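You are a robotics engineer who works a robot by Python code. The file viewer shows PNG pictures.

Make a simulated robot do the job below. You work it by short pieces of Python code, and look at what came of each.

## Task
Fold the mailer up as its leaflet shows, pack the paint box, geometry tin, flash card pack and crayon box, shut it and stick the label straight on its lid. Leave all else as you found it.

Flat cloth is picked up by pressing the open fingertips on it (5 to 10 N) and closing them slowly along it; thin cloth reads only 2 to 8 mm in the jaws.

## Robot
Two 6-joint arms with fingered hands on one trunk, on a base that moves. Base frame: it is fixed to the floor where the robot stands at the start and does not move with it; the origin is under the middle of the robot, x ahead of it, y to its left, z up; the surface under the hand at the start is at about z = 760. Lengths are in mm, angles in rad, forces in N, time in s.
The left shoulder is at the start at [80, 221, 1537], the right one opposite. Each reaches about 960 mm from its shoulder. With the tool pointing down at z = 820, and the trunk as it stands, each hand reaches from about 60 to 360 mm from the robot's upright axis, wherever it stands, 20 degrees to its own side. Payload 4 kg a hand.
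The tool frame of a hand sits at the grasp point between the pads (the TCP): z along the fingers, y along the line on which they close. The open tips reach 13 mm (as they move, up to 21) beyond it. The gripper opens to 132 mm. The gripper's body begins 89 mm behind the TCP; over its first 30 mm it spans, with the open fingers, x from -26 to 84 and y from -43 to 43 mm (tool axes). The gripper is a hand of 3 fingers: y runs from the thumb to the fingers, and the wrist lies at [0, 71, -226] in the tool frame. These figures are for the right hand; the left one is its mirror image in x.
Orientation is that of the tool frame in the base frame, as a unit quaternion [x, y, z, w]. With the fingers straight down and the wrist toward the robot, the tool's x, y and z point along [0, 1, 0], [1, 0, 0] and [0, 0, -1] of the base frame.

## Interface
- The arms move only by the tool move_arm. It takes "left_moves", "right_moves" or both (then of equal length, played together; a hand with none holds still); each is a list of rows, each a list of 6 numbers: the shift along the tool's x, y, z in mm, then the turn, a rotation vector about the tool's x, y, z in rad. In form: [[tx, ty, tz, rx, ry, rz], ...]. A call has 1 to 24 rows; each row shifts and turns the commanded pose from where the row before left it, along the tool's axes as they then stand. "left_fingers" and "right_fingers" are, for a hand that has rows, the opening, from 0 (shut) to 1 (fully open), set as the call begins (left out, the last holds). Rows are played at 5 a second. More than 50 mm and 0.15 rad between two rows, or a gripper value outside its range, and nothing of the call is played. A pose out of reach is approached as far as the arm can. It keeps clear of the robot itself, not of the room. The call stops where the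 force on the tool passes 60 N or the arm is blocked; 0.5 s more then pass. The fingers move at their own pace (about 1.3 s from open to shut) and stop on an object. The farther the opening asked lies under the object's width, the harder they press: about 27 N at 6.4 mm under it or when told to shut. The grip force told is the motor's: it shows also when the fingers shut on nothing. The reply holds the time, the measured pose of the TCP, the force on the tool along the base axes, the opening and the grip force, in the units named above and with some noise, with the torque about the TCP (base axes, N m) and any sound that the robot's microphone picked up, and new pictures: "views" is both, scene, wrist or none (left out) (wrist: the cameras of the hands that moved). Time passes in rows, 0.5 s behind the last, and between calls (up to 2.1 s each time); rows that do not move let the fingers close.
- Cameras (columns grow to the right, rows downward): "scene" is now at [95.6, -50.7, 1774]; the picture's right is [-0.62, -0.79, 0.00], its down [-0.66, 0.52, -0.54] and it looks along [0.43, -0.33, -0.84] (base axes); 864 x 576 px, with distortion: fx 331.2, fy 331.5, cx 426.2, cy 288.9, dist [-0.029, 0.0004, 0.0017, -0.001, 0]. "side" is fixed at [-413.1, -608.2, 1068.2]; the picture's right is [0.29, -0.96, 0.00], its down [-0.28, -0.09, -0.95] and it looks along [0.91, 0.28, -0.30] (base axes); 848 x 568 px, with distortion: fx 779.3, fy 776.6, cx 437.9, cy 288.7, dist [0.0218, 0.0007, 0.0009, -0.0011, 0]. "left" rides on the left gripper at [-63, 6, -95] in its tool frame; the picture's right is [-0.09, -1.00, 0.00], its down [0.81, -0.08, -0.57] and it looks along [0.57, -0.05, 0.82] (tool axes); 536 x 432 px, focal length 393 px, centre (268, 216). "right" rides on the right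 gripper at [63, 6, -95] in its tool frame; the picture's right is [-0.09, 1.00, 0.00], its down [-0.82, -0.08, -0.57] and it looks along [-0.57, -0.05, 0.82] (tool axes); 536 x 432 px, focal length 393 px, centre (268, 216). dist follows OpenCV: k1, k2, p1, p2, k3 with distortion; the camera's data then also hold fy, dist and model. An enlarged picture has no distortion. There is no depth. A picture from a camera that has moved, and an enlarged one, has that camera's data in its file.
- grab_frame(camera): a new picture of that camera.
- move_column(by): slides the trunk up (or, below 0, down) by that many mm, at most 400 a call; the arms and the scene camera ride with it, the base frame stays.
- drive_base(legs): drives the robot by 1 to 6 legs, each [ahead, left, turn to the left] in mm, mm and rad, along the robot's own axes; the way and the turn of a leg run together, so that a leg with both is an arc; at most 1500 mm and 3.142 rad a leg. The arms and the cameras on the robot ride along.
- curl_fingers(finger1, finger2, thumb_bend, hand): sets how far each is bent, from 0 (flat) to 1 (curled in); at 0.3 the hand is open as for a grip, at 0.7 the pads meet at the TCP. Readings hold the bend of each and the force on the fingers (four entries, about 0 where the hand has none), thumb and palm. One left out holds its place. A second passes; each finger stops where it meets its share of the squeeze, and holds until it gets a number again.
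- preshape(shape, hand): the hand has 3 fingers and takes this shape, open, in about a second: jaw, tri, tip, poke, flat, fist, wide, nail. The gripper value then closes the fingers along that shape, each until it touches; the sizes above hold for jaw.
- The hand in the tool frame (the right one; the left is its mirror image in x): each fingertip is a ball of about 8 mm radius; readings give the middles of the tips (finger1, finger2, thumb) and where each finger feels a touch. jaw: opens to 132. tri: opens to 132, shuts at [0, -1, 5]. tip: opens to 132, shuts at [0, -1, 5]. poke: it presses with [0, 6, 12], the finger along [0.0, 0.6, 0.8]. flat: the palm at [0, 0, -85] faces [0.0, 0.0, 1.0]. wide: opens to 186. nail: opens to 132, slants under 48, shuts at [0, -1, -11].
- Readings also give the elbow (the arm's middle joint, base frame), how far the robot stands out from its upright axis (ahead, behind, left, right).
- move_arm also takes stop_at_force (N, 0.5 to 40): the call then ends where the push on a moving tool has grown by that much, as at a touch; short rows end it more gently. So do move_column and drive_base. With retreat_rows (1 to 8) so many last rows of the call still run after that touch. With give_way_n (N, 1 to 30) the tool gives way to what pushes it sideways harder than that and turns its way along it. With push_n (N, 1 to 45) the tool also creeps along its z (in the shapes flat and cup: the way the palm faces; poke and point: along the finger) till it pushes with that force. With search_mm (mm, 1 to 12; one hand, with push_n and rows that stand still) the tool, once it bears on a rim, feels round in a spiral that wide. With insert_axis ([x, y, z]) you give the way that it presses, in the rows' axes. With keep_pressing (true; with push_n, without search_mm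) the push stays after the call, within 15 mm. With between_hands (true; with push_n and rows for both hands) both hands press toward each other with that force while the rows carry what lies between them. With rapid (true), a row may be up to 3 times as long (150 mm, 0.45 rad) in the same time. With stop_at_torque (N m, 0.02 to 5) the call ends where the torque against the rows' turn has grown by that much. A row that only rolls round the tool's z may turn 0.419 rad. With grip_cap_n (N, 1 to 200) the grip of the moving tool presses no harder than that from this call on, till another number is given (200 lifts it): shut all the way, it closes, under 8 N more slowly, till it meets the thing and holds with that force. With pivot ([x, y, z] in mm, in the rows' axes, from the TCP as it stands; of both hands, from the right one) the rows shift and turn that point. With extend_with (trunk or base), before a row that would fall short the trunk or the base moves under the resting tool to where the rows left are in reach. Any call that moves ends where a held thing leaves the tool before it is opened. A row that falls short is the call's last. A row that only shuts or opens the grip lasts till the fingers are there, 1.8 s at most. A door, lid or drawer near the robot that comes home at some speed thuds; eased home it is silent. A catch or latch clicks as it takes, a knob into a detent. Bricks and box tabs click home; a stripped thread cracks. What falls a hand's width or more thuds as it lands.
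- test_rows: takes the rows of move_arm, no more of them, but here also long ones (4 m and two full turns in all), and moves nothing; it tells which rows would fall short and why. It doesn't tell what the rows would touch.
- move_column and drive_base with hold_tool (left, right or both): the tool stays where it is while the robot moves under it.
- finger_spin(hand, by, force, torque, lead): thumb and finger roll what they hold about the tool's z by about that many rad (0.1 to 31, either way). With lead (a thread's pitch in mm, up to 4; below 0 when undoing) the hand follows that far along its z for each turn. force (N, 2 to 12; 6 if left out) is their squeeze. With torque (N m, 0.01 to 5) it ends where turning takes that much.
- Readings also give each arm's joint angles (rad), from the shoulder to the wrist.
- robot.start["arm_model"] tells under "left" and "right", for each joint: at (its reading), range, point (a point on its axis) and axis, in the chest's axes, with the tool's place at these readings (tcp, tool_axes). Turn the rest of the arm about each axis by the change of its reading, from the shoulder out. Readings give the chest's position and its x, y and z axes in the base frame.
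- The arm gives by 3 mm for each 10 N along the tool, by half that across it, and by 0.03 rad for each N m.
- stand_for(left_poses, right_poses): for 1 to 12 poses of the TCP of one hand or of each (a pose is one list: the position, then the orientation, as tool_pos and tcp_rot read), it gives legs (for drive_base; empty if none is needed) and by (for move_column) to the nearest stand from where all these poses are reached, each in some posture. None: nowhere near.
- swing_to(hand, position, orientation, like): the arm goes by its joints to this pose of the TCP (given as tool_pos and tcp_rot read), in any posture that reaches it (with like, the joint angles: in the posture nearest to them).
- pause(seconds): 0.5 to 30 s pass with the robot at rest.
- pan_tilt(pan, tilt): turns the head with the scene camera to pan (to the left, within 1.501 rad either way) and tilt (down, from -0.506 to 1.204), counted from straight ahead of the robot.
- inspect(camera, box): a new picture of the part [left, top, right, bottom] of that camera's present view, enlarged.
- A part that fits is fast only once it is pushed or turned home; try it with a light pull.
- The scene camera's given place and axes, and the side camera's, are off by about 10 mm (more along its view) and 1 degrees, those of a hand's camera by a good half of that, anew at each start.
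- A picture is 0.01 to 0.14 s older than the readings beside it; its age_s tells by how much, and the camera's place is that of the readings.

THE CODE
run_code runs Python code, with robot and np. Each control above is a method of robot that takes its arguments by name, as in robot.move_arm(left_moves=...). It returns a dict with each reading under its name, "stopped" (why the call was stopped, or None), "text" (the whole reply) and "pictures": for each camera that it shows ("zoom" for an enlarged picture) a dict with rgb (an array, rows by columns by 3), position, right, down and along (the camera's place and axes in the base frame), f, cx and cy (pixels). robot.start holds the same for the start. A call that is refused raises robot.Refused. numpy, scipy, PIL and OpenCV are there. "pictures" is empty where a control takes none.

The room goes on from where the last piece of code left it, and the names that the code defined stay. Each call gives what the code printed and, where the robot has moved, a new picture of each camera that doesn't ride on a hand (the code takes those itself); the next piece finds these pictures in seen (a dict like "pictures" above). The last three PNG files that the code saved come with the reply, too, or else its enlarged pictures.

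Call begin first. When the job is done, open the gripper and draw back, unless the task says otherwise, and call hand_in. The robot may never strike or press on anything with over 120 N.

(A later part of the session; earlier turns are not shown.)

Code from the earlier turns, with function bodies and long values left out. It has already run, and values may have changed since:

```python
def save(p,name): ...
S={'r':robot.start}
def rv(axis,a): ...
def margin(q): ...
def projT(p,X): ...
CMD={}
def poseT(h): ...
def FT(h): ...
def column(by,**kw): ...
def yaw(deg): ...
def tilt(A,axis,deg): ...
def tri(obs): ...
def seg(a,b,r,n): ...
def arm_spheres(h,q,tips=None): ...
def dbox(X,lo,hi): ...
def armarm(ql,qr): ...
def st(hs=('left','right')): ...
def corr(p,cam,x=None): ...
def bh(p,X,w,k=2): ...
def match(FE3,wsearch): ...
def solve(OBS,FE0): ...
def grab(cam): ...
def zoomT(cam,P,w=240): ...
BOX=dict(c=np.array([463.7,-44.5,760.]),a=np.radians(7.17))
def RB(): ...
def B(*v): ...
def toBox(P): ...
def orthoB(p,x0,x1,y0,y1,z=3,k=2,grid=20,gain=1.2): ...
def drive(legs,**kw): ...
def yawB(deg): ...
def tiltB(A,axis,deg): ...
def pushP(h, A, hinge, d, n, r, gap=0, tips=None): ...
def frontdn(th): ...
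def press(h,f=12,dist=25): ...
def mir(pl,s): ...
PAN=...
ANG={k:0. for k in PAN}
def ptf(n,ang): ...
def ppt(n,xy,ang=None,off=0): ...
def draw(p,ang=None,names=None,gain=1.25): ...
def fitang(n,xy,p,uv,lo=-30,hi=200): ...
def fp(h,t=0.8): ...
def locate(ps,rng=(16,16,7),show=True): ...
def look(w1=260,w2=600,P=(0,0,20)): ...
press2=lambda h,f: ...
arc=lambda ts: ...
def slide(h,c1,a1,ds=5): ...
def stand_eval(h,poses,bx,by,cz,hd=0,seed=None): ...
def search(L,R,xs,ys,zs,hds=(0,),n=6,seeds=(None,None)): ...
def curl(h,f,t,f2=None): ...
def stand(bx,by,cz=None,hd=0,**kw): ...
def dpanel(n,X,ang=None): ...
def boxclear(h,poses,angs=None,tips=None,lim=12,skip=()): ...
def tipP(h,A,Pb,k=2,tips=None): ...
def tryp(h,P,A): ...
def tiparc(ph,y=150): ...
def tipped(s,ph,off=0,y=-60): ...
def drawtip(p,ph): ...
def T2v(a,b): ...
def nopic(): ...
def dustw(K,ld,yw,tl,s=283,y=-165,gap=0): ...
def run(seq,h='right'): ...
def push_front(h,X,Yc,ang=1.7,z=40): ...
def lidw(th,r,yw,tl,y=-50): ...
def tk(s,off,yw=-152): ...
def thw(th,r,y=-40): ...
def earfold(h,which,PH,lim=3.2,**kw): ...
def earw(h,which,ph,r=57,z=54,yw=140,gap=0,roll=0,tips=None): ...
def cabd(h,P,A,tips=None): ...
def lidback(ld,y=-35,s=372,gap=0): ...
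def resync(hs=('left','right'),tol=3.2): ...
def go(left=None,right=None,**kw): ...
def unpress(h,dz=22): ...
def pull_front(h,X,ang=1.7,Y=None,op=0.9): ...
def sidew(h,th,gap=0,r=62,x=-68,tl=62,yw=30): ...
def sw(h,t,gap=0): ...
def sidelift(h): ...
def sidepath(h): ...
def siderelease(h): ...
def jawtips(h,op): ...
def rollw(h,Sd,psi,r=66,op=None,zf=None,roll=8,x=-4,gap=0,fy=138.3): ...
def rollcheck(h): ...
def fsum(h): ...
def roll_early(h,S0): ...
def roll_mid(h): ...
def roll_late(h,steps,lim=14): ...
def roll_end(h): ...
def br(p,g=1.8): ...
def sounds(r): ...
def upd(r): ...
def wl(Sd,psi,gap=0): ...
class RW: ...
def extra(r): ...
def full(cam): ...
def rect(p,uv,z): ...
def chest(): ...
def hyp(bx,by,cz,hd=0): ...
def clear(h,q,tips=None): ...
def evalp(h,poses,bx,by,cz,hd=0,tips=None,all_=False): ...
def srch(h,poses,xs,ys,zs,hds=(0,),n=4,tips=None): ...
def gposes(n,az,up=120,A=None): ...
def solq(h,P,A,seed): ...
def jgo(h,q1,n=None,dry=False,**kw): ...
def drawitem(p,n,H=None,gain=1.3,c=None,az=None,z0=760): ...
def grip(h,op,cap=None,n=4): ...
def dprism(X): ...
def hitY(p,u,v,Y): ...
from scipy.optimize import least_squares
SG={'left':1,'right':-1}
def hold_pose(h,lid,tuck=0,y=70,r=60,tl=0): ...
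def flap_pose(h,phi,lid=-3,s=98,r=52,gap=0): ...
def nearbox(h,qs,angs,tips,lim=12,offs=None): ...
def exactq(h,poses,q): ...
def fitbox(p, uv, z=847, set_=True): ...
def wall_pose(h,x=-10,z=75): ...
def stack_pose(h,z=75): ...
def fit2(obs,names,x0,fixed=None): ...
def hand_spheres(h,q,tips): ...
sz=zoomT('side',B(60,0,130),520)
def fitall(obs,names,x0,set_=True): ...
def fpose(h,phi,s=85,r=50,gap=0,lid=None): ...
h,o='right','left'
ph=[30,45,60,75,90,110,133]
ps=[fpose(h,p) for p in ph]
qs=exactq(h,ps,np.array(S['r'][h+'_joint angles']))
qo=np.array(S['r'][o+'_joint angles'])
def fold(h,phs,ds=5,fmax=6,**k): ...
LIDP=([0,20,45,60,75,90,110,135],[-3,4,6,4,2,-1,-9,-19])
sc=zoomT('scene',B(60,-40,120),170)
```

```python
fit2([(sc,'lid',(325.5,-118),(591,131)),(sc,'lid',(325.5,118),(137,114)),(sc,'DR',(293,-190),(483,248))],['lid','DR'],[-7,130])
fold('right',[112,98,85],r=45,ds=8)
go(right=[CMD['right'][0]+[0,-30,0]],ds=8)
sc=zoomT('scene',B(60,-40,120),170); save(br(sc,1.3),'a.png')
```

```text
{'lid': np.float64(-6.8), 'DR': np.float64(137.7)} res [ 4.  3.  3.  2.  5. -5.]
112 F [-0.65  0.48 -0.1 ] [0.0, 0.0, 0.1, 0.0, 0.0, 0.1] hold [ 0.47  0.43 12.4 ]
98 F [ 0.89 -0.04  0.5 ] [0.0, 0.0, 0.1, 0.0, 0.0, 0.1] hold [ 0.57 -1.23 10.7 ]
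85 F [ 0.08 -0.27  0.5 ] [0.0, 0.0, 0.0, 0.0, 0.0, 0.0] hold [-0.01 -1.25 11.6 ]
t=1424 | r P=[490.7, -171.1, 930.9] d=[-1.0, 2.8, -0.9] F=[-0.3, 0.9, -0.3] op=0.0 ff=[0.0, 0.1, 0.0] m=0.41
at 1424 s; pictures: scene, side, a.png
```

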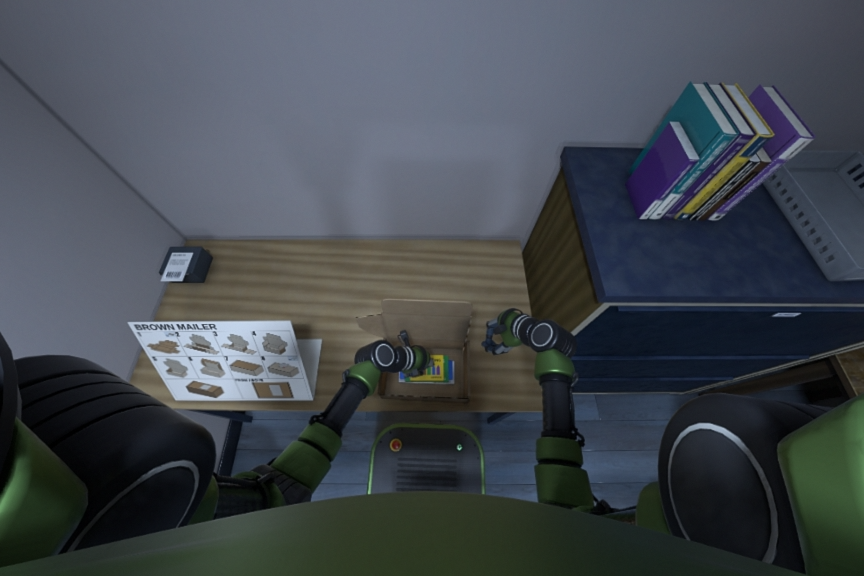

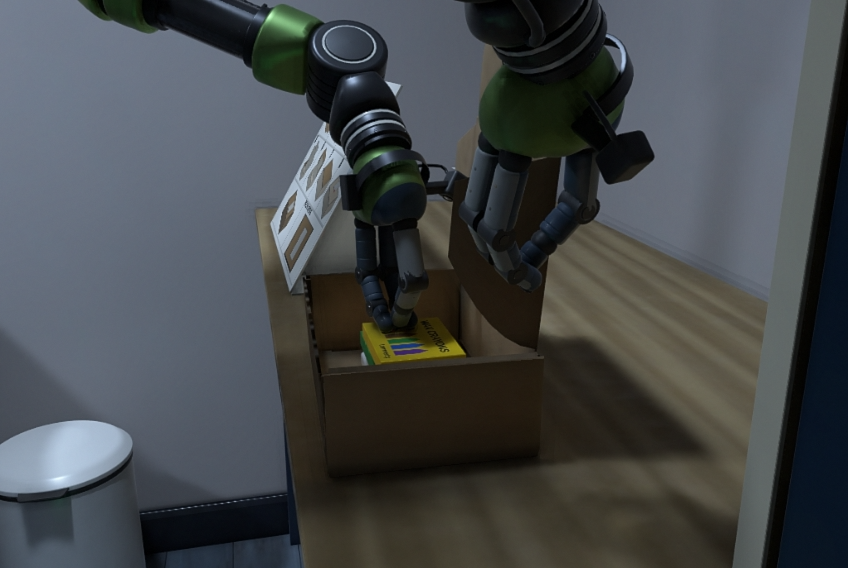

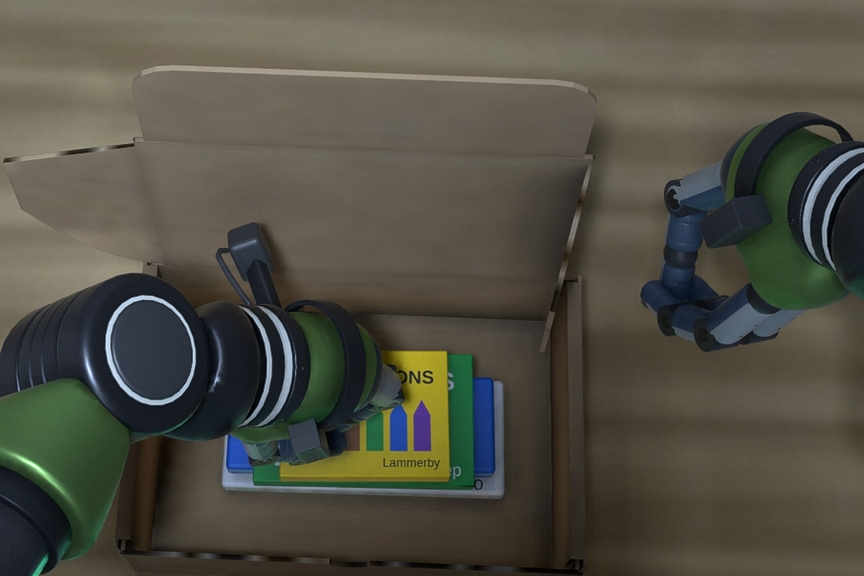

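```python
ANG.update(fit2([(sc,'lid',(325.5,-118),(594,156)),(sc,'lid',(325.5,118),(134,138)),(sc,'DR',(293,-190),(550,313))],['lid','DR'],[-3,100]))
unpress('left'); 
go(left=[([420,60,930],stack_pose('left')[1]),([420,190,1020],yaw(100))],right=[([420,-185,950],yaw(-125)),([400,-120,950],stack_pose('right')[1])],ds=22)
def stack_pose(h,z=75):
    sg=SG[h]; A=yawB(sg*105)@rv([1,0,0],np.radians(8)); return (B(-9,sg*5,z),A)
Pq,Aq=fpose('left',0,r=57,lid=-3)
pp=[(B(-40,-30,170),stack_pose('right')[1]),(B(-25,-8,110),stack_pose('right')[1]),stack_pose('right',92)]
qs=exactq('right',pp,np.array(S['r']['right_joint angles'])); print(nearbox('right',qs,[{}]*3,jawtips('right',0),25))
ph=[0,15,30,45,60,75,90,110,125]; ps=[fpose('left',p,r=np.interp(p,[0,45,90],[57,52,46])) for p in ph]
qs=exactq('left',ps,np.array(S['r']['left_joint angles']))
print('margin',[float(margin(q).round(2)) for q in qs],{k:round(min(clear('left',q)[k] for q in qs)) for k in('leaf','cab')},qs[-1])
for p,q in zip(ph,qs): print(p,nearbox('left',[q],[{'lid':np.interp(p,*LIDP),'DL':p}],jawtips('left',0),10))
```

```text
{'lid': np.float64(-1.7), 'DR': np.float64(106.8)} res [ 3.  3.  3.  3.  2. -5.]
t=1429 | l P=[420.5, 189.6, 1021.4] d=[0.5, -0.4, 1.4] F=[0.6, -0.4, 0.5] op=0.0 ff=[0.0, 0.0, 0.0] m=0.24 | r P=[399.2, -118.9, 949.5] d=[-0.8, 1.1, -0.5] F=[-0.2, 0.0, 0.3] op=0.0 ff=[0.0, 0.0, 0.0] m=0.57
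{'cam:lid': (16, 2)}
margin [0.32, 0.43, 0.56, 0.7, 0.66, 0.48, 0.41, 0.65, 0.7] {'leaf': 80, 'cab': 440} [ 0.09 -0.45  0.    1.74  1.35 -0.58  2.02]
0 {'f2:DL': (-2, 0), 'm2:DL': (0, 0)}
15 {'f2:DL': (-2, 0), 'th:DL': (10, 0), 'm2:DL': (2, 0)}
30 {'f2:DL': (-2, 0), 'th:DL': (9, 0), 'm2:DL': (3, 0)}
45 {'f2:DL': (-2, 0), 'th:DL': (9, 0), 'm2:DL': (4, 0)}
60 {'f2:DL': (-2, 0), 'th:DL': (9, 0), 'm2:DL': (5, 0)}
75 {'f2:DL': (-2, 0), 'th:DL': (8, 0), 'm2:DL': (6, 0)}
90 {'mt:lid': (8, 0), 'f2:DL': (-2, 0), 'th:DL': (5, 0), 'mt:DL': (6, 0)}
110 {'kt:lid': (9, 0), 'f2:DL': (-2, 0), 'th:DL': (-1, 0), 'kt:DL': (6, 0), 'mt:DL': (-1, 0)}
125 {'f2:DL': (1, 0), 'th:DL': (-2, 0), 'mt:DL': (0, 0)}
at 1429 s; pictures: scene, side
```

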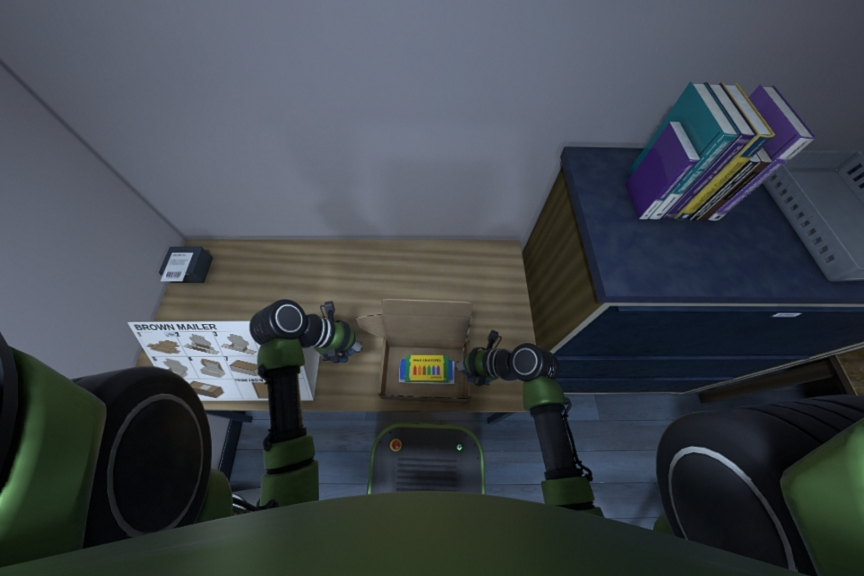

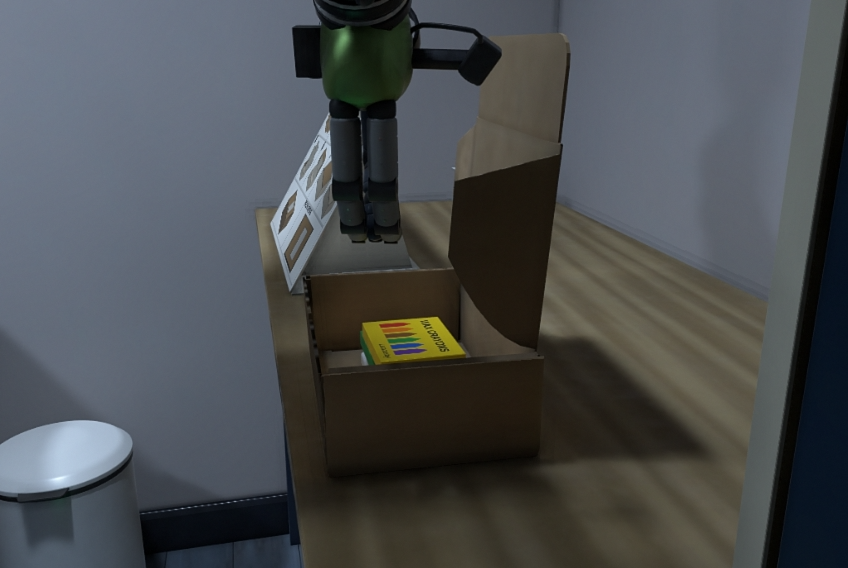

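```python
go(right=pp,left=[([480,200,1030],Aq),([580,195,1030],Aq),Pq+[28,3,0]],ds=18)
press('right',14,25)
LIDP=([0,20,45,60,75,90,110,135],[-2,5,7,5,2,-1,-7,-15])
for p in [0,15,30,45,57,68,78,88]:
    if not fold('left',[p],r=np.interp(p,[0,45,90],[57,53,48])): break
sc=zoomT('scene',B(60,40,120),170); save(draw(sc,{'DL':88,'lid':-1},['lid','DL','SL','K']),'a.png')
```

```text
left min margin 0.02 at row 6/18 [ 0.2  -0.12  0.    1.96  0.73 -1.99  1.66] end [ 0.08  0.14  0.    1.39  0.69 -1.67  1.54]
t=1434 | l P=[583.4, 167.8, 933.3] d=[1.4, 0.3, 1.0] F=[-0.7, -1.0, 0.5] op=0.0 ff=[0.0, 0.1, 0.1] m=0.33 | r P=[431.2, -6.2, 851.1] d=[-0.9, 0.8, -0.9] F=[0.0, 0.0, -0.5] op=0.0 ff=[0.0, 0.1, 0.0] m=0.90
  !! time_s: 1437.3 []
t=1440 | r P=[431.8, -6.4, 831.7] d=[1.5, -0.0, 5.1] F=[-2.6, -1.5, 13.3] op=0.0 ff=[0.1, 0.2, 0.0] m=0.93
0 F [-0.1   0.85 -0.9 ] [0.0, 0.0, 0.0, 0.0, 0.0, 0.0] hold [-2.19 -1.07 12.9 ]
15 F [0.47 0.43 0.6 ] [0.1, 0.8, 0.1, 0.0, 0.0, 0.1] hold [-1.37 -0.61 12.9 ]
30 F [ 3.4   0.97 -0.6 ] [0.0, 1.0, 0.1, 0.0, 0.1, 0.0] hold [-2.96 -0.19 11.2 ]
45 F [2.09 2.73 0.3 ] [0.0, 0.0, 0.0, 0.0, 0.0, 0.1] hold [-2.05 -0.81 11.5 ]
57 F [1.2  2.99 0.5 ] [0.2, 0.0, 0.0, 0.0, 0.1, 0.0] hold [-1.8  -1.18 10.6 ]
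68 F [0.81 4.35 0.2 ] [0.0, 0.1, 0.0, 0.0, 0.0, 0.1] hold [-1.54 -1.54 10.6 ]
78 F [0.11 3.49 0.2 ] [0.0, 0.0, 0.0, 0.0, 0.1, 0.0] hold [-0.59 -0.24 11.2 ]
88 F [ 0.7  2.7 -0.5] [0.0, 0.1, 0.0, 0.1, 0.1, 0.0] hold [-0.77 -1.18 10.3 ]
at 1451 s; pictures: scene, side, a.png
```

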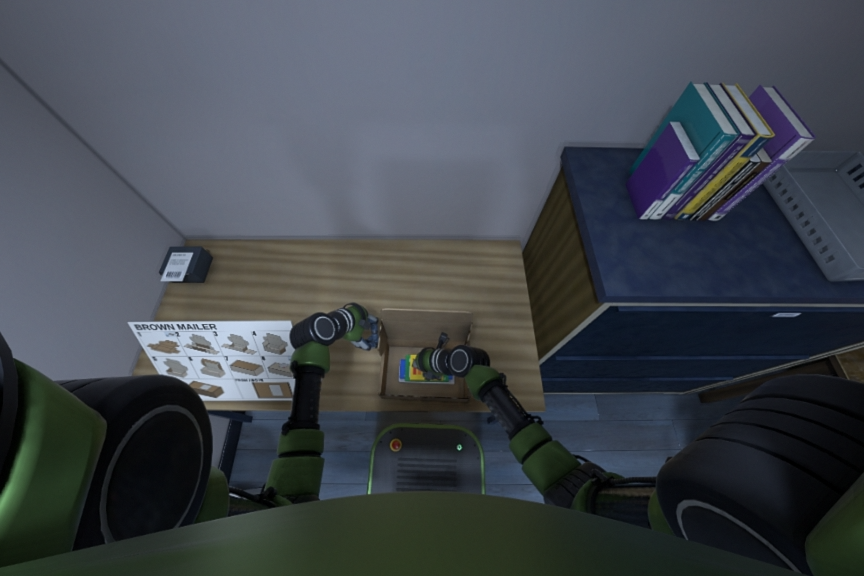

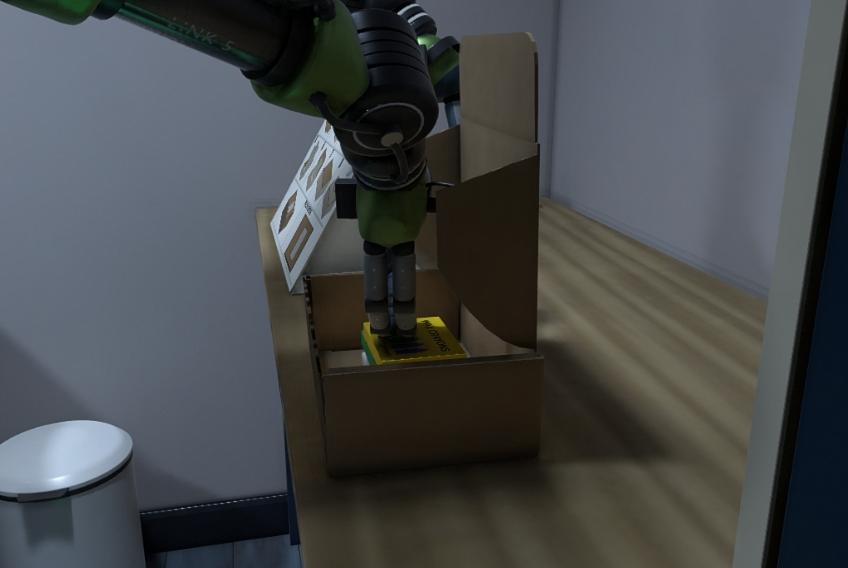

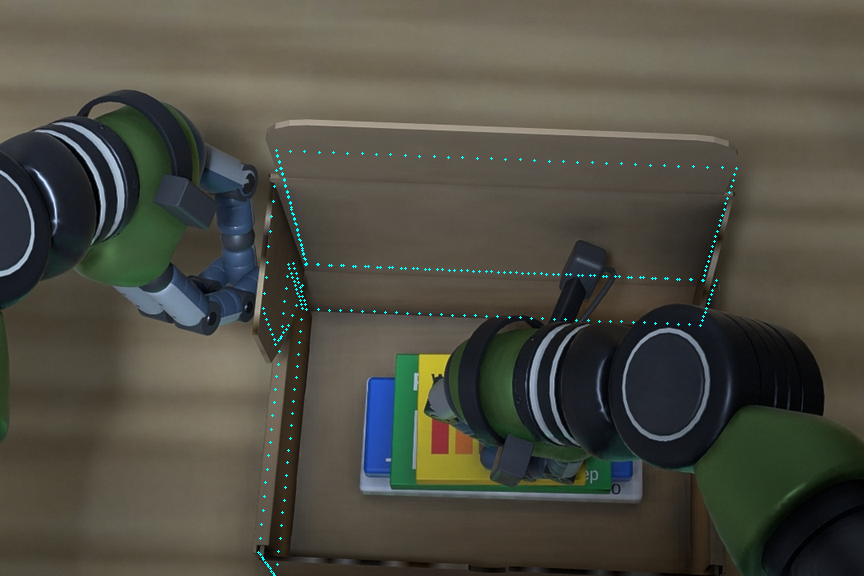

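```python
LIDP=([0,20,45,60,75,90,110,135],[-2,5,7,5,3,2,-3,-10])
fold('left',[98,108,119],r=47)
sc=zoomT('scene',B(60,40,120),170); save(draw(sc,{'DL':119,'lid':-5},['lid','DL','SL','K']),'a.png')
```

```text
98 F [1.09 3.4  0.  ] [0.0, 0.0, 0.1, 0.0, 0.0, 0.1] hold [-0.99 -1.17 10.8 ]
108 F [0.58 3.11 0.4 ] [0.0, 0.0, 0.0, 0.1, 0.0, 0.0] hold [-0.37 -0.25  9.6 ]
119 F [-0.33  1.67 -0.4 ] [0.0, 0.1, 0.0, 0.0, 0.0, 0.0] hold [-0.87 -0.54 11.  ]
at 1457 s; pictures: scene, side, a.png
```

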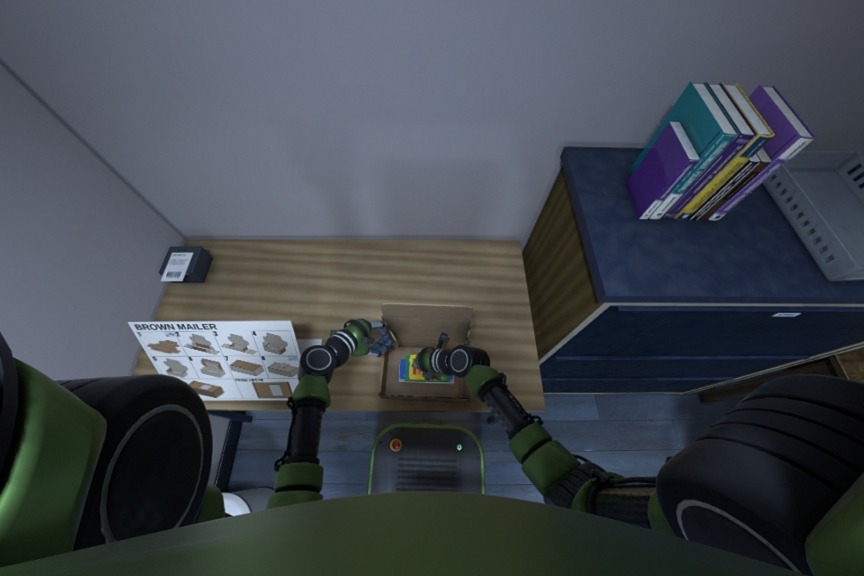

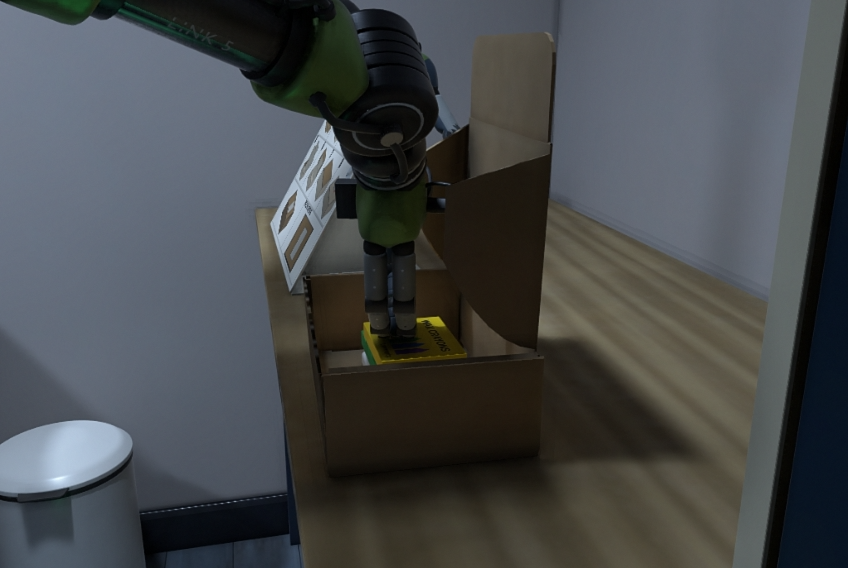

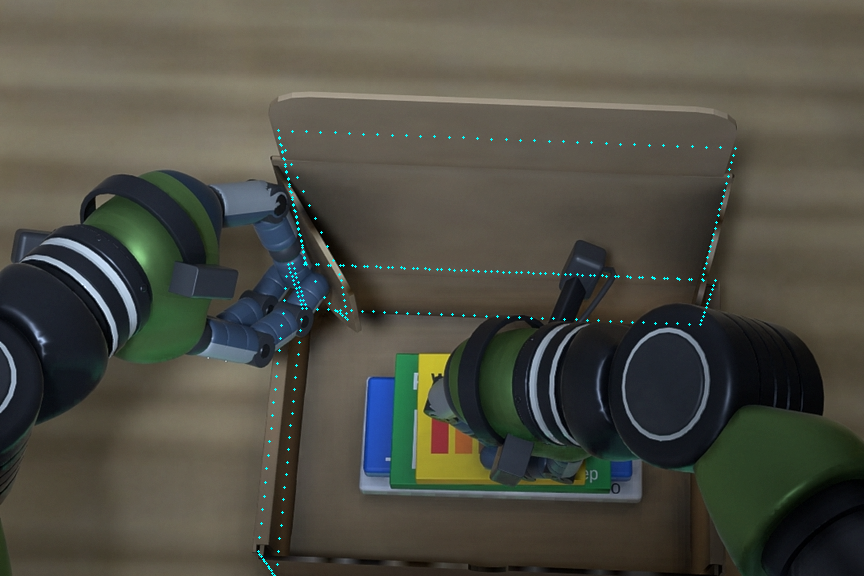

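```python
fit2([(sc,'lid',(325.5,-118),(733,176)),(sc,'lid',(325.5,118),(272,157)),(sc,'DL',(293,190),(351,298))],['lid','DL'],[0,120])
fold('left',[105,92,80],r=47,ds=8)
go(left=[CMD['left'][0]+[0,25,0]],ds=8)
sc=zoomT('scene',B(60,40,120),170); save(br(sc,1.3),'a.png')
```

```text
{'lid': np.float64(1.0), 'DL': np.float64(124.4)} res [ 3.  1.  2.  2. -2. -4.]
105 F [0.69 0.42 0.7 ] [0.0, 0.0, 0.0, 0.0, 0.0, 0.0] hold [-0.76  0.08 10.  ]
92 F [ 0.42 -0.69 -0.6 ] [0.1, 0.0, 0.0, 0.0, 0.1, 0.0] hold [-0.82 -0.23 10.6 ]
80 F [-0.02 -0.45  1.5 ] [0.0, 0.0, 0.0, 0.0, 0.0, 0.1] hold [-0.91 -0.41 10.3 ]
t=1466 | l P=[489.8, 168.0, 930.1] d=[0.0, 0.1, 0.4] F=[-0.8, -0.2, 0.4] op=0.0 ff=[0.1, 0.0, 0.0] m=0.52
at 1468 s; pictures: scene, side, a.png
```

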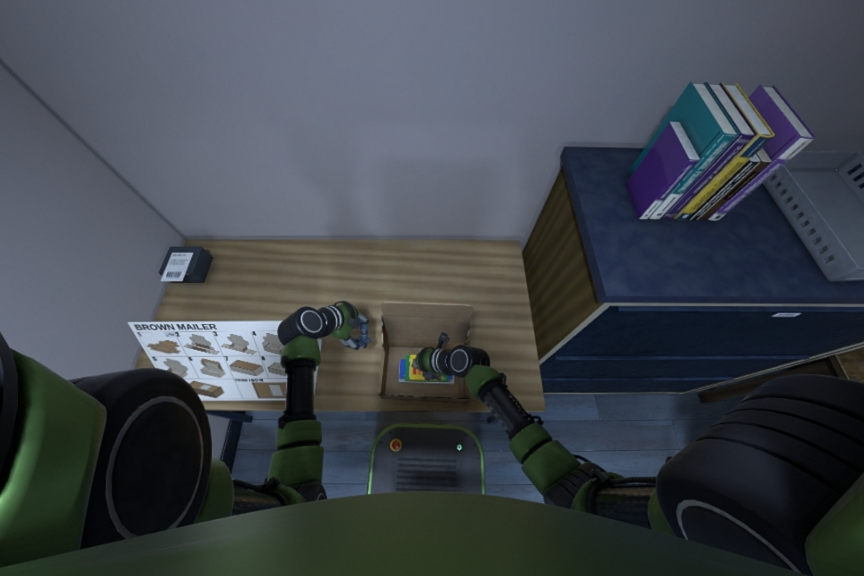

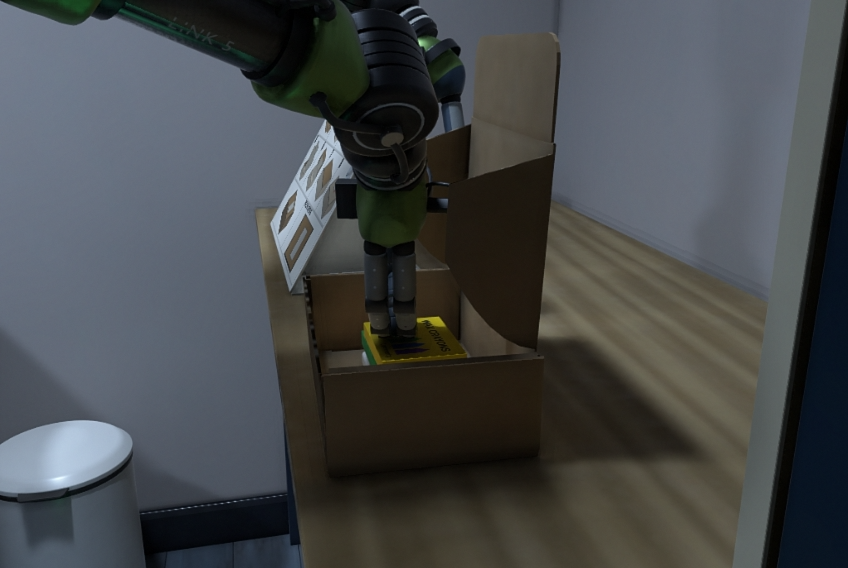

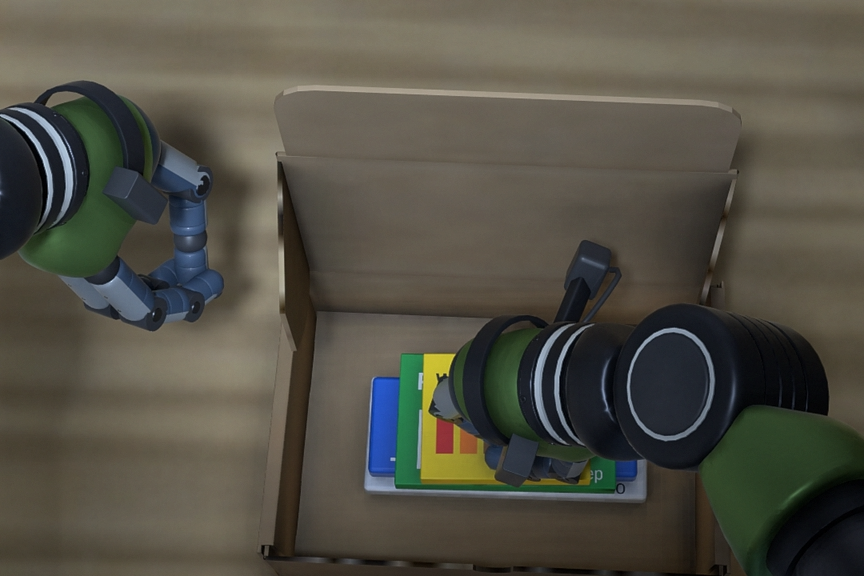

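```python
ANG.update(fit2([(sc,'lid',(325.5,-118),(738,171)),(sc,'lid',(325.5,118),(277,153)),(sc,'DL',(293,190),(283,314))],['lid','DL'],[0,95]))
unpress('right')
go(right=[(B(-30,-8,115),stack_pose('right')[1]),(B(-50,-30,190),stack_pose('right')[1]),([380,-190,990],tilt(yaw(-105),[0,1,0],-15))],left=[None,([440,185,960],yaw(135)),([390,190,1000],tilt(yaw(105),[0,1,0],-15))],ds=22)
PAN['tuck']=PAN['tuck'][:3]+([(325.5,-113),(383,-113),(395.5,-107),(401,-93),(401,93),(395.5,107),(383,113),(325.5,113)],)
def tuck_pose(lid,tuck,lean,r=61,y=0,gap=0):
    a=dict(ANG); a.update(lid=lid,tuck=tuck); A=tiltB(yawB(0),[0,1,0],-lean)
    return B(ppt('tuck',(325.5+r,y),a,off=-gap))-A@[0,0,4],A
TP=[(1,0,22),(9,5,24),(6,30,38),(3,60,60),(1,90,82),(0,108,90)]
ps=[tuck_pose(*t) for t in TP]; print([p.round() for p,A in ps])
srch('left',ps,(-200,-140,-80,-20),(-100,-17,60),(1480,1579),(0,),6,jawtips('left',0))
```

```text
{'lid': np.float64(0.0), 'DL': np.float64(94.4)} res [ 3.  2.  3.  2. -0. -4.]
left hand would fall short: row 15, 16 (row 15: the arm would meet the robot's body; short by 8.0 mm and 0.07 rad; no clear posture reaches the last pose from here; it does with the base 71.0 mm ahead and 71.0 to the left; it does with the tool turned by [0.192, 0.175, -0.017] rad about the base axes; with extend_with the robot looks for a place from which the rows are in reach)
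left fingertips at the last pose, as now bent (base frame): [[365.0, -258.0, 1000.0], [348.0, -242.0, 994.0], [354.0, -251.0, 999.0]]
right fingertips at the last pose, as now bent (base frame): [[21.0, -436.0, 989.0], [16.0, -413.0, 983.0], [20.0, -424.0, 989.0]]
Traceback (most recent call last):
  File "code162", line 3, in <module>
    go(right=[(B(-30,-8,115),stack_pose('right')[1]),(B(-50,-30,190),stack_pose('right')[1]),([380,-190,990],tilt(yaw(-105),[0,1,0],-15))],left=[None,([440,185,960],yaw(135)),([390,190,1000],tilt(yaw(105),[0,1,0],-15))],ds=22)
    ~~^^^^^^^^^^^^^^^^^^^^^^^^^^^^^^^^^^^^^^^^^^^^^^^^^^^^^^^^^^^^^^^^^^^^^^^^^^^^^^^^^^^^^^^^^^^^^^^^^^^^^^^^^^^^^^^^^^^^^^^^^^^^^^^^^^^^^^^^^^^^^^^^^^^^^^^^^^^^^^^^^^^^^^^^^^^^^^^^^^^^^^^^^^^^^^^^^^^^^^^^^^^^^^^^^^^^^^^^^^^^
  File "code76", line 14, in go
    return _go(left=left,right=right,**kw)
  File "code21", line 49, in go
    if 'every row is in reach' not in t: print(t); raise RuntimeError('falls short')
                                                   ^^^^^^^^^^^^^^^^^^^^^^^^^^^^^^^^^
RuntimeError: falls short
at 1473 s; pictures: scene, side
```

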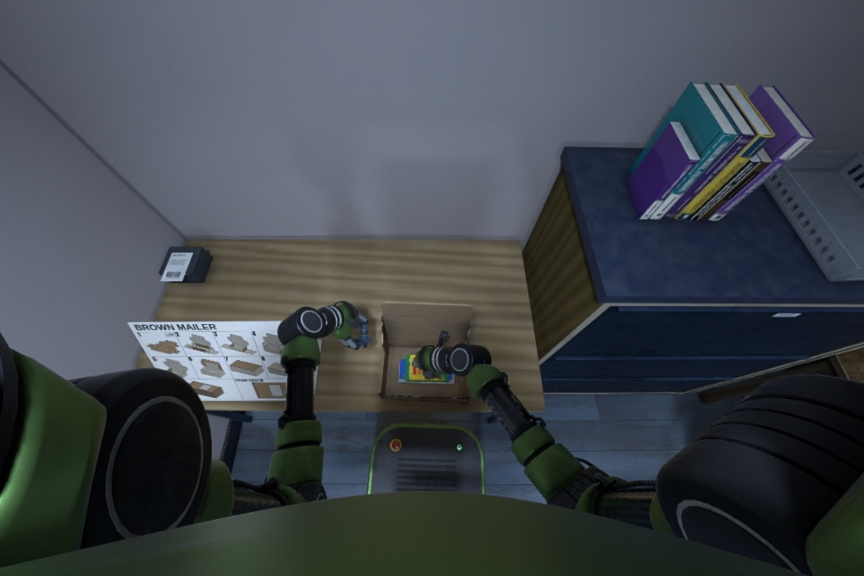

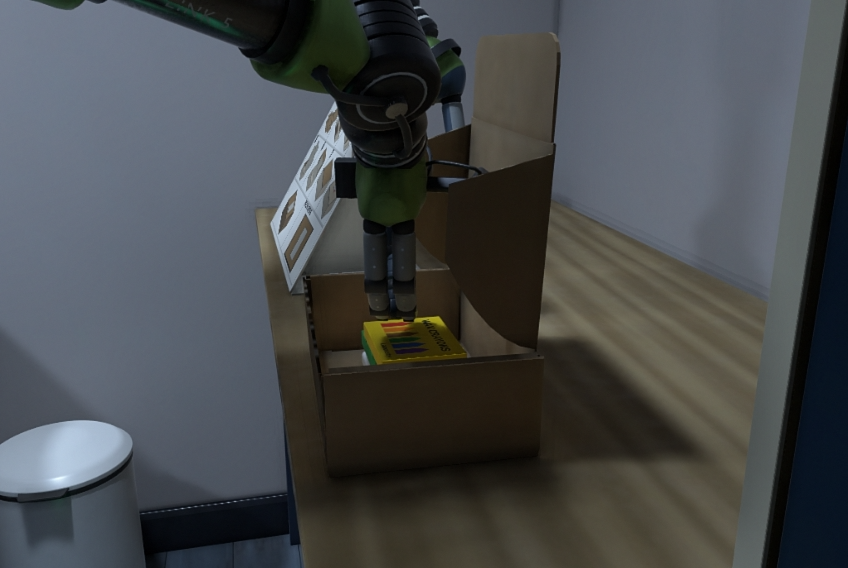

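```python
go(right=[(B(-30,-8,115),stack_pose('right')[1]),(B(-45,-30,190),stack_pose('right')[1]),([420,-175,1000],yaw(-100))],left=[None,([460,175,970],yaw(130)),([440,175,1010],yaw(100))],ds=22)
PAN['tuck']=tuple(PAN['tuck'][:3])+([(325.5,-113),(383,-113),(395.5,-107),(401,-93),(401,93),(395.5,107),(383,113),(325.5,113)],)
def tuck_pose(lid,tuck,lean,r=61,y=0,gap=0):
    a=dict(ANG); a.update(lid=lid,tuck=tuck); A=tiltB(yawB(0),[0,1,0],-lean)
    return B(ppt('tuck',(325.5+r,y),a,off=-gap))-A@[0,0,4],A
TP=[(1,0,22),(9,5,24),(6,30,38),(3,60,60),(1,90,82),(0,108,90)]
ps=[tuck_pose(*t) for t in TP]; print([p.round() for p,A in ps])
o=srch('left',ps,(-200,-140,-80,-20),(-100,-17,60),(1480,1579),(0,),6,jawtips('left',0))
```

```text
t=1480 | l P=[442.6, 172.7, 1010.0] d=[2.6, -2.3, 0.0] F=[0.4, -0.6, 0.2] op=0.0 ff=[0.0, 0.0, 0.0] m=0.30 | r P=[418.3, -176.1, 999.6] d=[-1.7, -1.1, -0.4] F=[-0.1, 0.9, -0.3] op=0.0 ff=[0.0, 0.1, 0.0] m=0.43
[array([ 524.,   -3., 1069.]), array([ 487.,   -2., 1066.]), array([ 474.,   -2., 1057.]), array([ 462.,   -2., 1035.]), array([ 460.,   -2., 1005.]), array([466.,  -2., 987.])]
  score 22 base(-200,-17) cz 1579 hd 0.00  m 0.11 cl 199 el 134 [-0.32, 0.91, 0.0, 0.54, 0.1, -1.76, 0.32]
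  score 13 base(-140,60) cz 1579 hd 0.00  m 0.06 cl 199 el 114 [-0.47, 0.77, 0.0, 0.82, 0.14, -1.87, 0.49]
  score 7 base(-200,-100) cz 1579 hd 0.00  m 0.03 cl 199 el 130 [-0.2, 0.79, 0.0, 0.79, 0.06, -1.88, 0.2]
at 1480 s; pictures: scene, side
```

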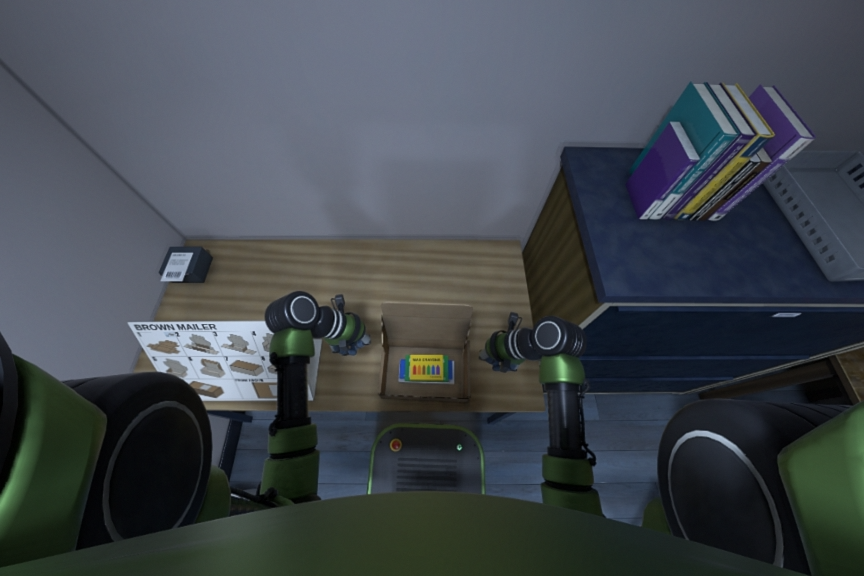

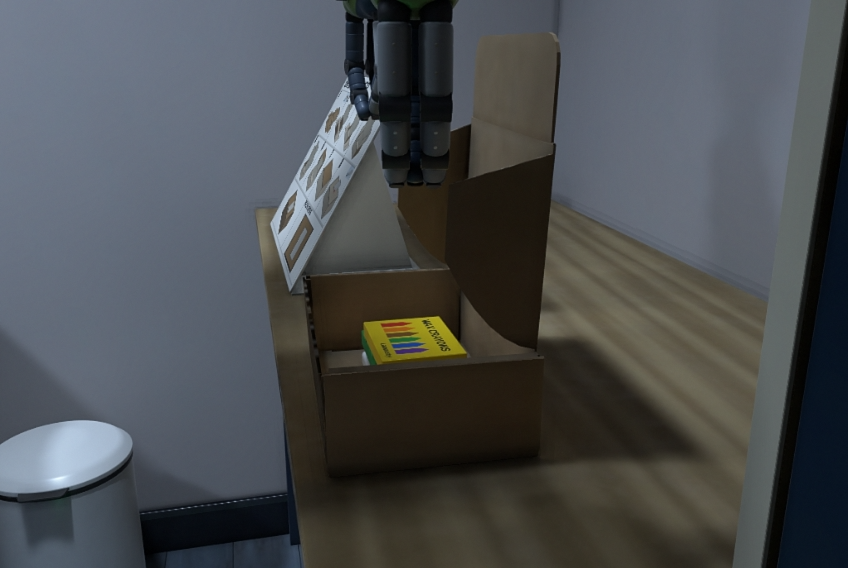

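```python
go(left=[([450,175,1030],tilt(yaw(95),[0,1,0],-10))],right=[([450,-215,1030],tilt(yaw(-105),[0,1,0],-10))],quiet=True)
stand(-170,-17); upd(robot.pan_tilt(pan=0.0,tilt=0.95))
P0,A0=tuck_pose(0,0,36,r=50)
W=[([300,120,1110],tilt(yaw(45),[0,1,0],-40)),(P0+[-45,0,65],A0),(P0+[-10,0,50],A0)]
go(left=W,dry=True)
go(left=W,left_fingers=0.35); upd(robot.pause(seconds=0.5))
TP=[(22,8,36),(15,28,46),(9,50,58),(4,72,72),(1,92,84),(0,108,90)]
go(left=[(P0,A0)]+[tuck_pose(*t,r=58) for t in TP],dry=True)
save(draw(zoomT('side',B(60,0,260),300),None,['tuck','lid']),'a.png')
```

```text
[resync left 3.0 mm 0.013]
base [-167.7  -14.9] 0.005
[resync left 4.2 mm 0.002]
left min margin -0.00 at row 18/21 [-0.38  0.39  0.    1.58  0.09 -2.01  0.48] end [-0.38  0.56  0.    1.27  0.03 -1.9   0.38]
left clearance {'leaf': 272, 'cab': 270, 'wall': 420, 'table': 382}
arm-arm 211
every row is in reach
left min margin -0.00 at row 18/21 [-0.38  0.39  0.    1.58  0.09 -2.01  0.48] end [-0.38  0.56  0.    1.27  0.03 -1.9   0.38]
t=1496 | l P=[516.6, -2.7, 1108.0] d=[0.3, -0.1, 0.3] F=[-0.4, 0.8, 0.5] op=46.3 ff=[0.0, 0.1, 0.0] m=0.09
left min margin 0.15 at row 5/18 [-0.44  0.32  0.    1.47  0.03 -1.86  0.44] end [-0.57  0.12  0.    1.11 -0.8  -0.6   1.09]
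left clearance {'leaf': 300, 'cab': 270, 'wall': 386, 'table': 180}
arm-arm 127
every row is in reach
at 1499 s; pictures: scene, side, a.png
```

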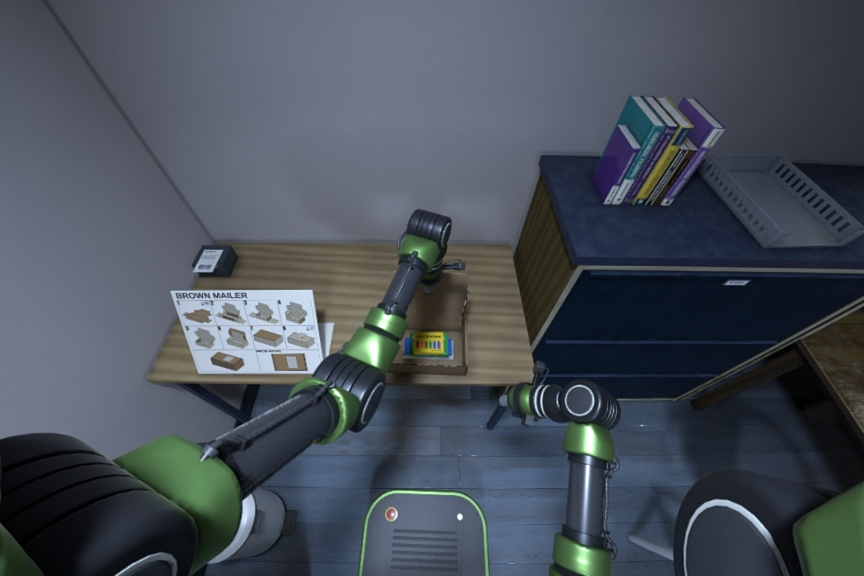

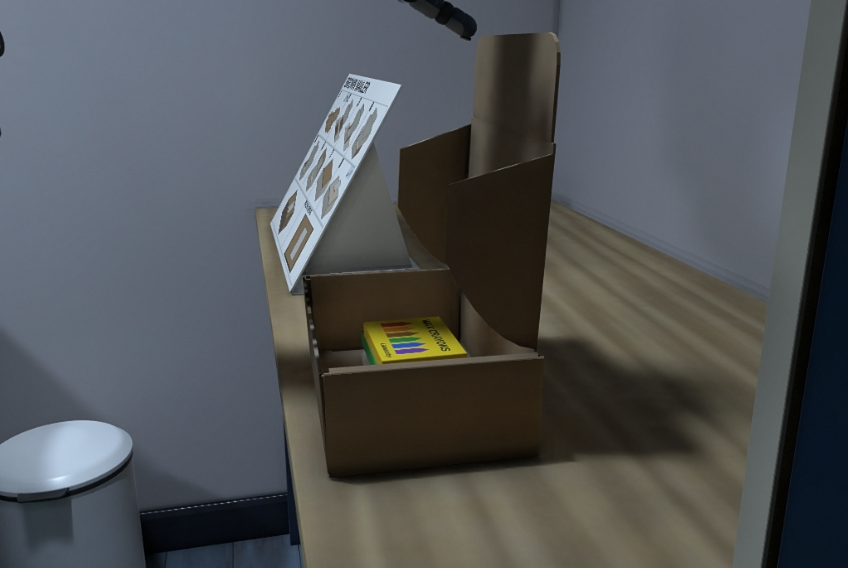

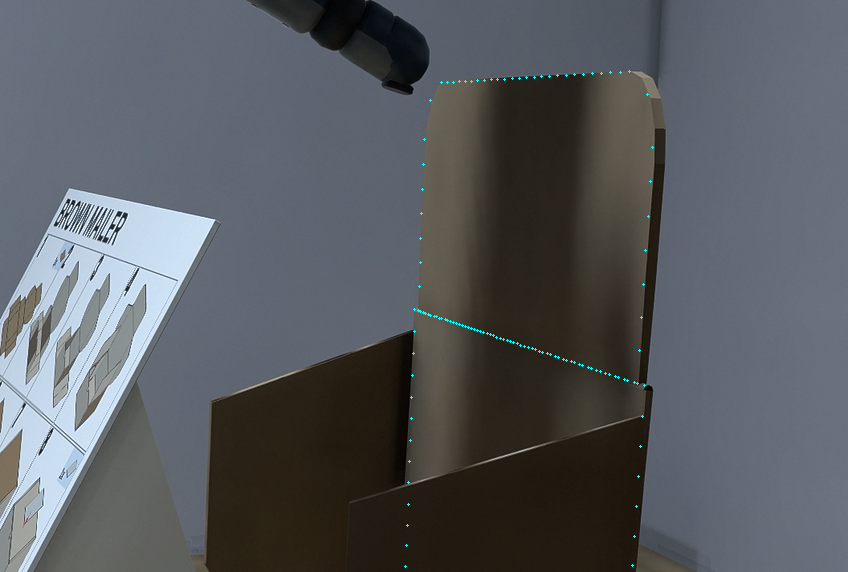

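```python
go(left=[(P0,A0)],ds=8)
go(left=[tuck_pose(8,3,36,r=50),tuck_pose(15,5,36,r=52),tuck_pose(21,8,36,r=57)],ds=7)
grip('left',0.12,14,3); grip('left',0.0,14,3)
save(draw(zoomT('side',B(30,0,190),460),{'lid':21,'tuck':8},['tuck','lid','DR','DL']),'a.png')
```

```text
t=1503 | l P=[526.7, -2.1, 1058.3] d=[0.3, 0.5, 0.6] F=[-0.8, 0.3, -0.2] op=46.3 ff=[0.0, 0.0, 0.1] m=0.25
t=1507 | l P=[442.4, -0.4, 1048.2] d=[1.2, 1.7, -0.2] F=[-0.0, 0.1, -0.6] op=46.5 ff=[0.4, 0.4, 0.0] m=0.15
t=1510 | l P=[442.4, -0.8, 1048.2] d=[1.2, 1.2, -0.2] F=[1.6, -0.4, 0.0] op=16.8 ff=[0.4, 0.1, 0.1] m=0.15
  grip 0.1 [0.4, 0.1, 0.0, 0.0, 0.1, 0.0] tips [[-11.9, 17.0, 5.2], [11.3, 17.9, 6.4], [0.7, -16.9, 3.3]]
t=1513 | l P=[442.1, -0.8, 1048.7] d=[0.9, 1.3, 0.3] F=[0.6, -0.2, 0.8] op=6.4 ff=[4.2, 5.4, 8.8] m=0.14
  grip 14.2 [4.2, 5.4, 0.1, 0.1, 8.8, 0.1] tips [[-12.2, 11.6, 3.7], [12.1, 12.1, 3.7], [0.3, -2.5, 1.0]]
at 1515 s; pictures: scene, side, a.png
```

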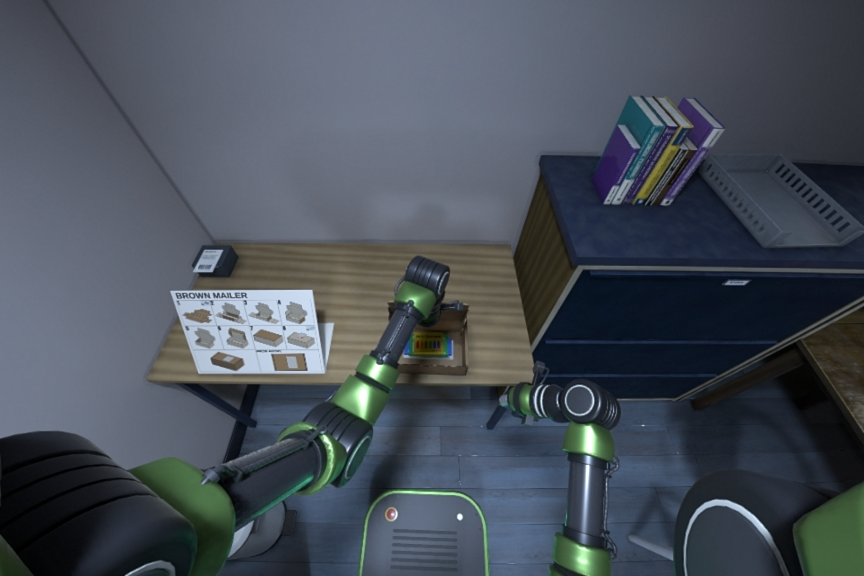

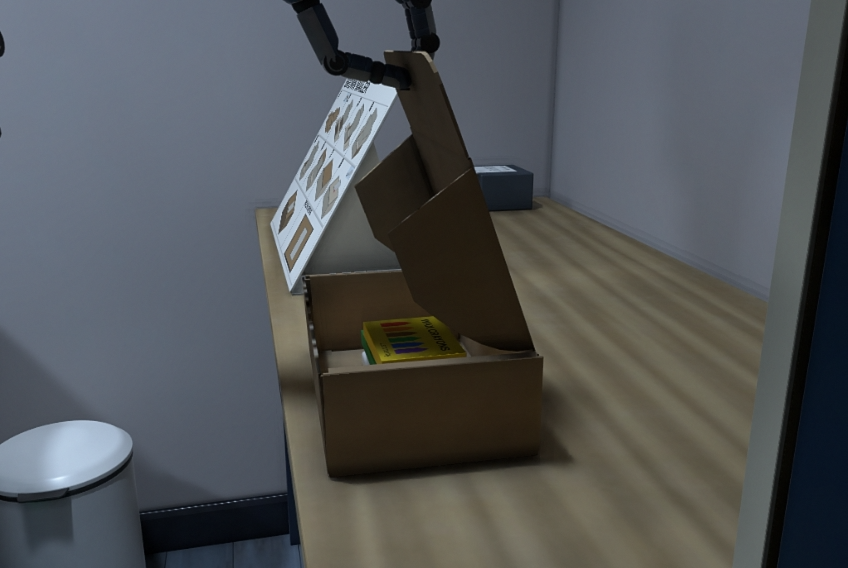

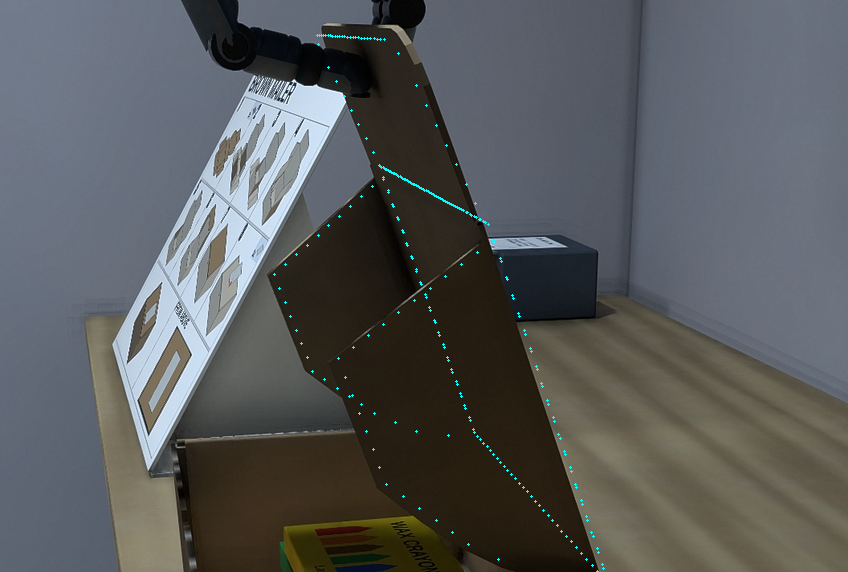

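```python
ANG['K']=90
P,A=poseT('left'); pp=toBox(P+A@[0,4.7,2.5]); Hh=ppt('K',(165.5,0)); D=np.linalg.norm((pp-Hh)[[0,2]]); print(pp,Hh,D)
rr=D-160+0.3
def tuck_pose(lid,tuck,lean,r=None,y=pp[1]):
    a=dict(ANG); a.update(lid=lid,tuck=tuck); A=tiltB(yawB(0),[0,1,0],-lean)
    return B(ppt('tuck',(325.5+(r or rr),y),a))-A@[0,4.7,2.5],A
for t in [(22,10,42),(22,22,52),(21,36,62)]:
    go(left=[tuck_pose(*t)],ds=4,da=0.05)
save(draw(zoomT('side',B(30,0,190),460),{'lid':21,'tuck':36},['tuck','lid','DR','DL','SR']),'a.png')
```

```text
[  6.24   1.31 289.44] [82.5  0.  84.5] 218.6638652298517
t=1519 | l P=[428.2, 0.3, 1042.6] d=[0.9, 1.0, 1.0] F=[0.1, -0.9, 1.1] op=6.1 ff=[4.5, 5.8, 9.3] m=0.24
t=1521 | l P=[416.8, 0.4, 1035.5] d=[-1.1, 1.0, 2.4] F=[-2.4, -1.1, 4.8] op=5.7 ff=[5.8, 6.7, 11.2] m=0.45
t=1523 | l P=[409.3, -0.4, 1027.6] d=[-3.2, 0.2, 4.6] F=[-6.1, 0.8, 10.6] op=7.3 ff=[6.4, 7.8, 12.5] m=0.67
at 1525 s; pictures: scene, side, a.png
```

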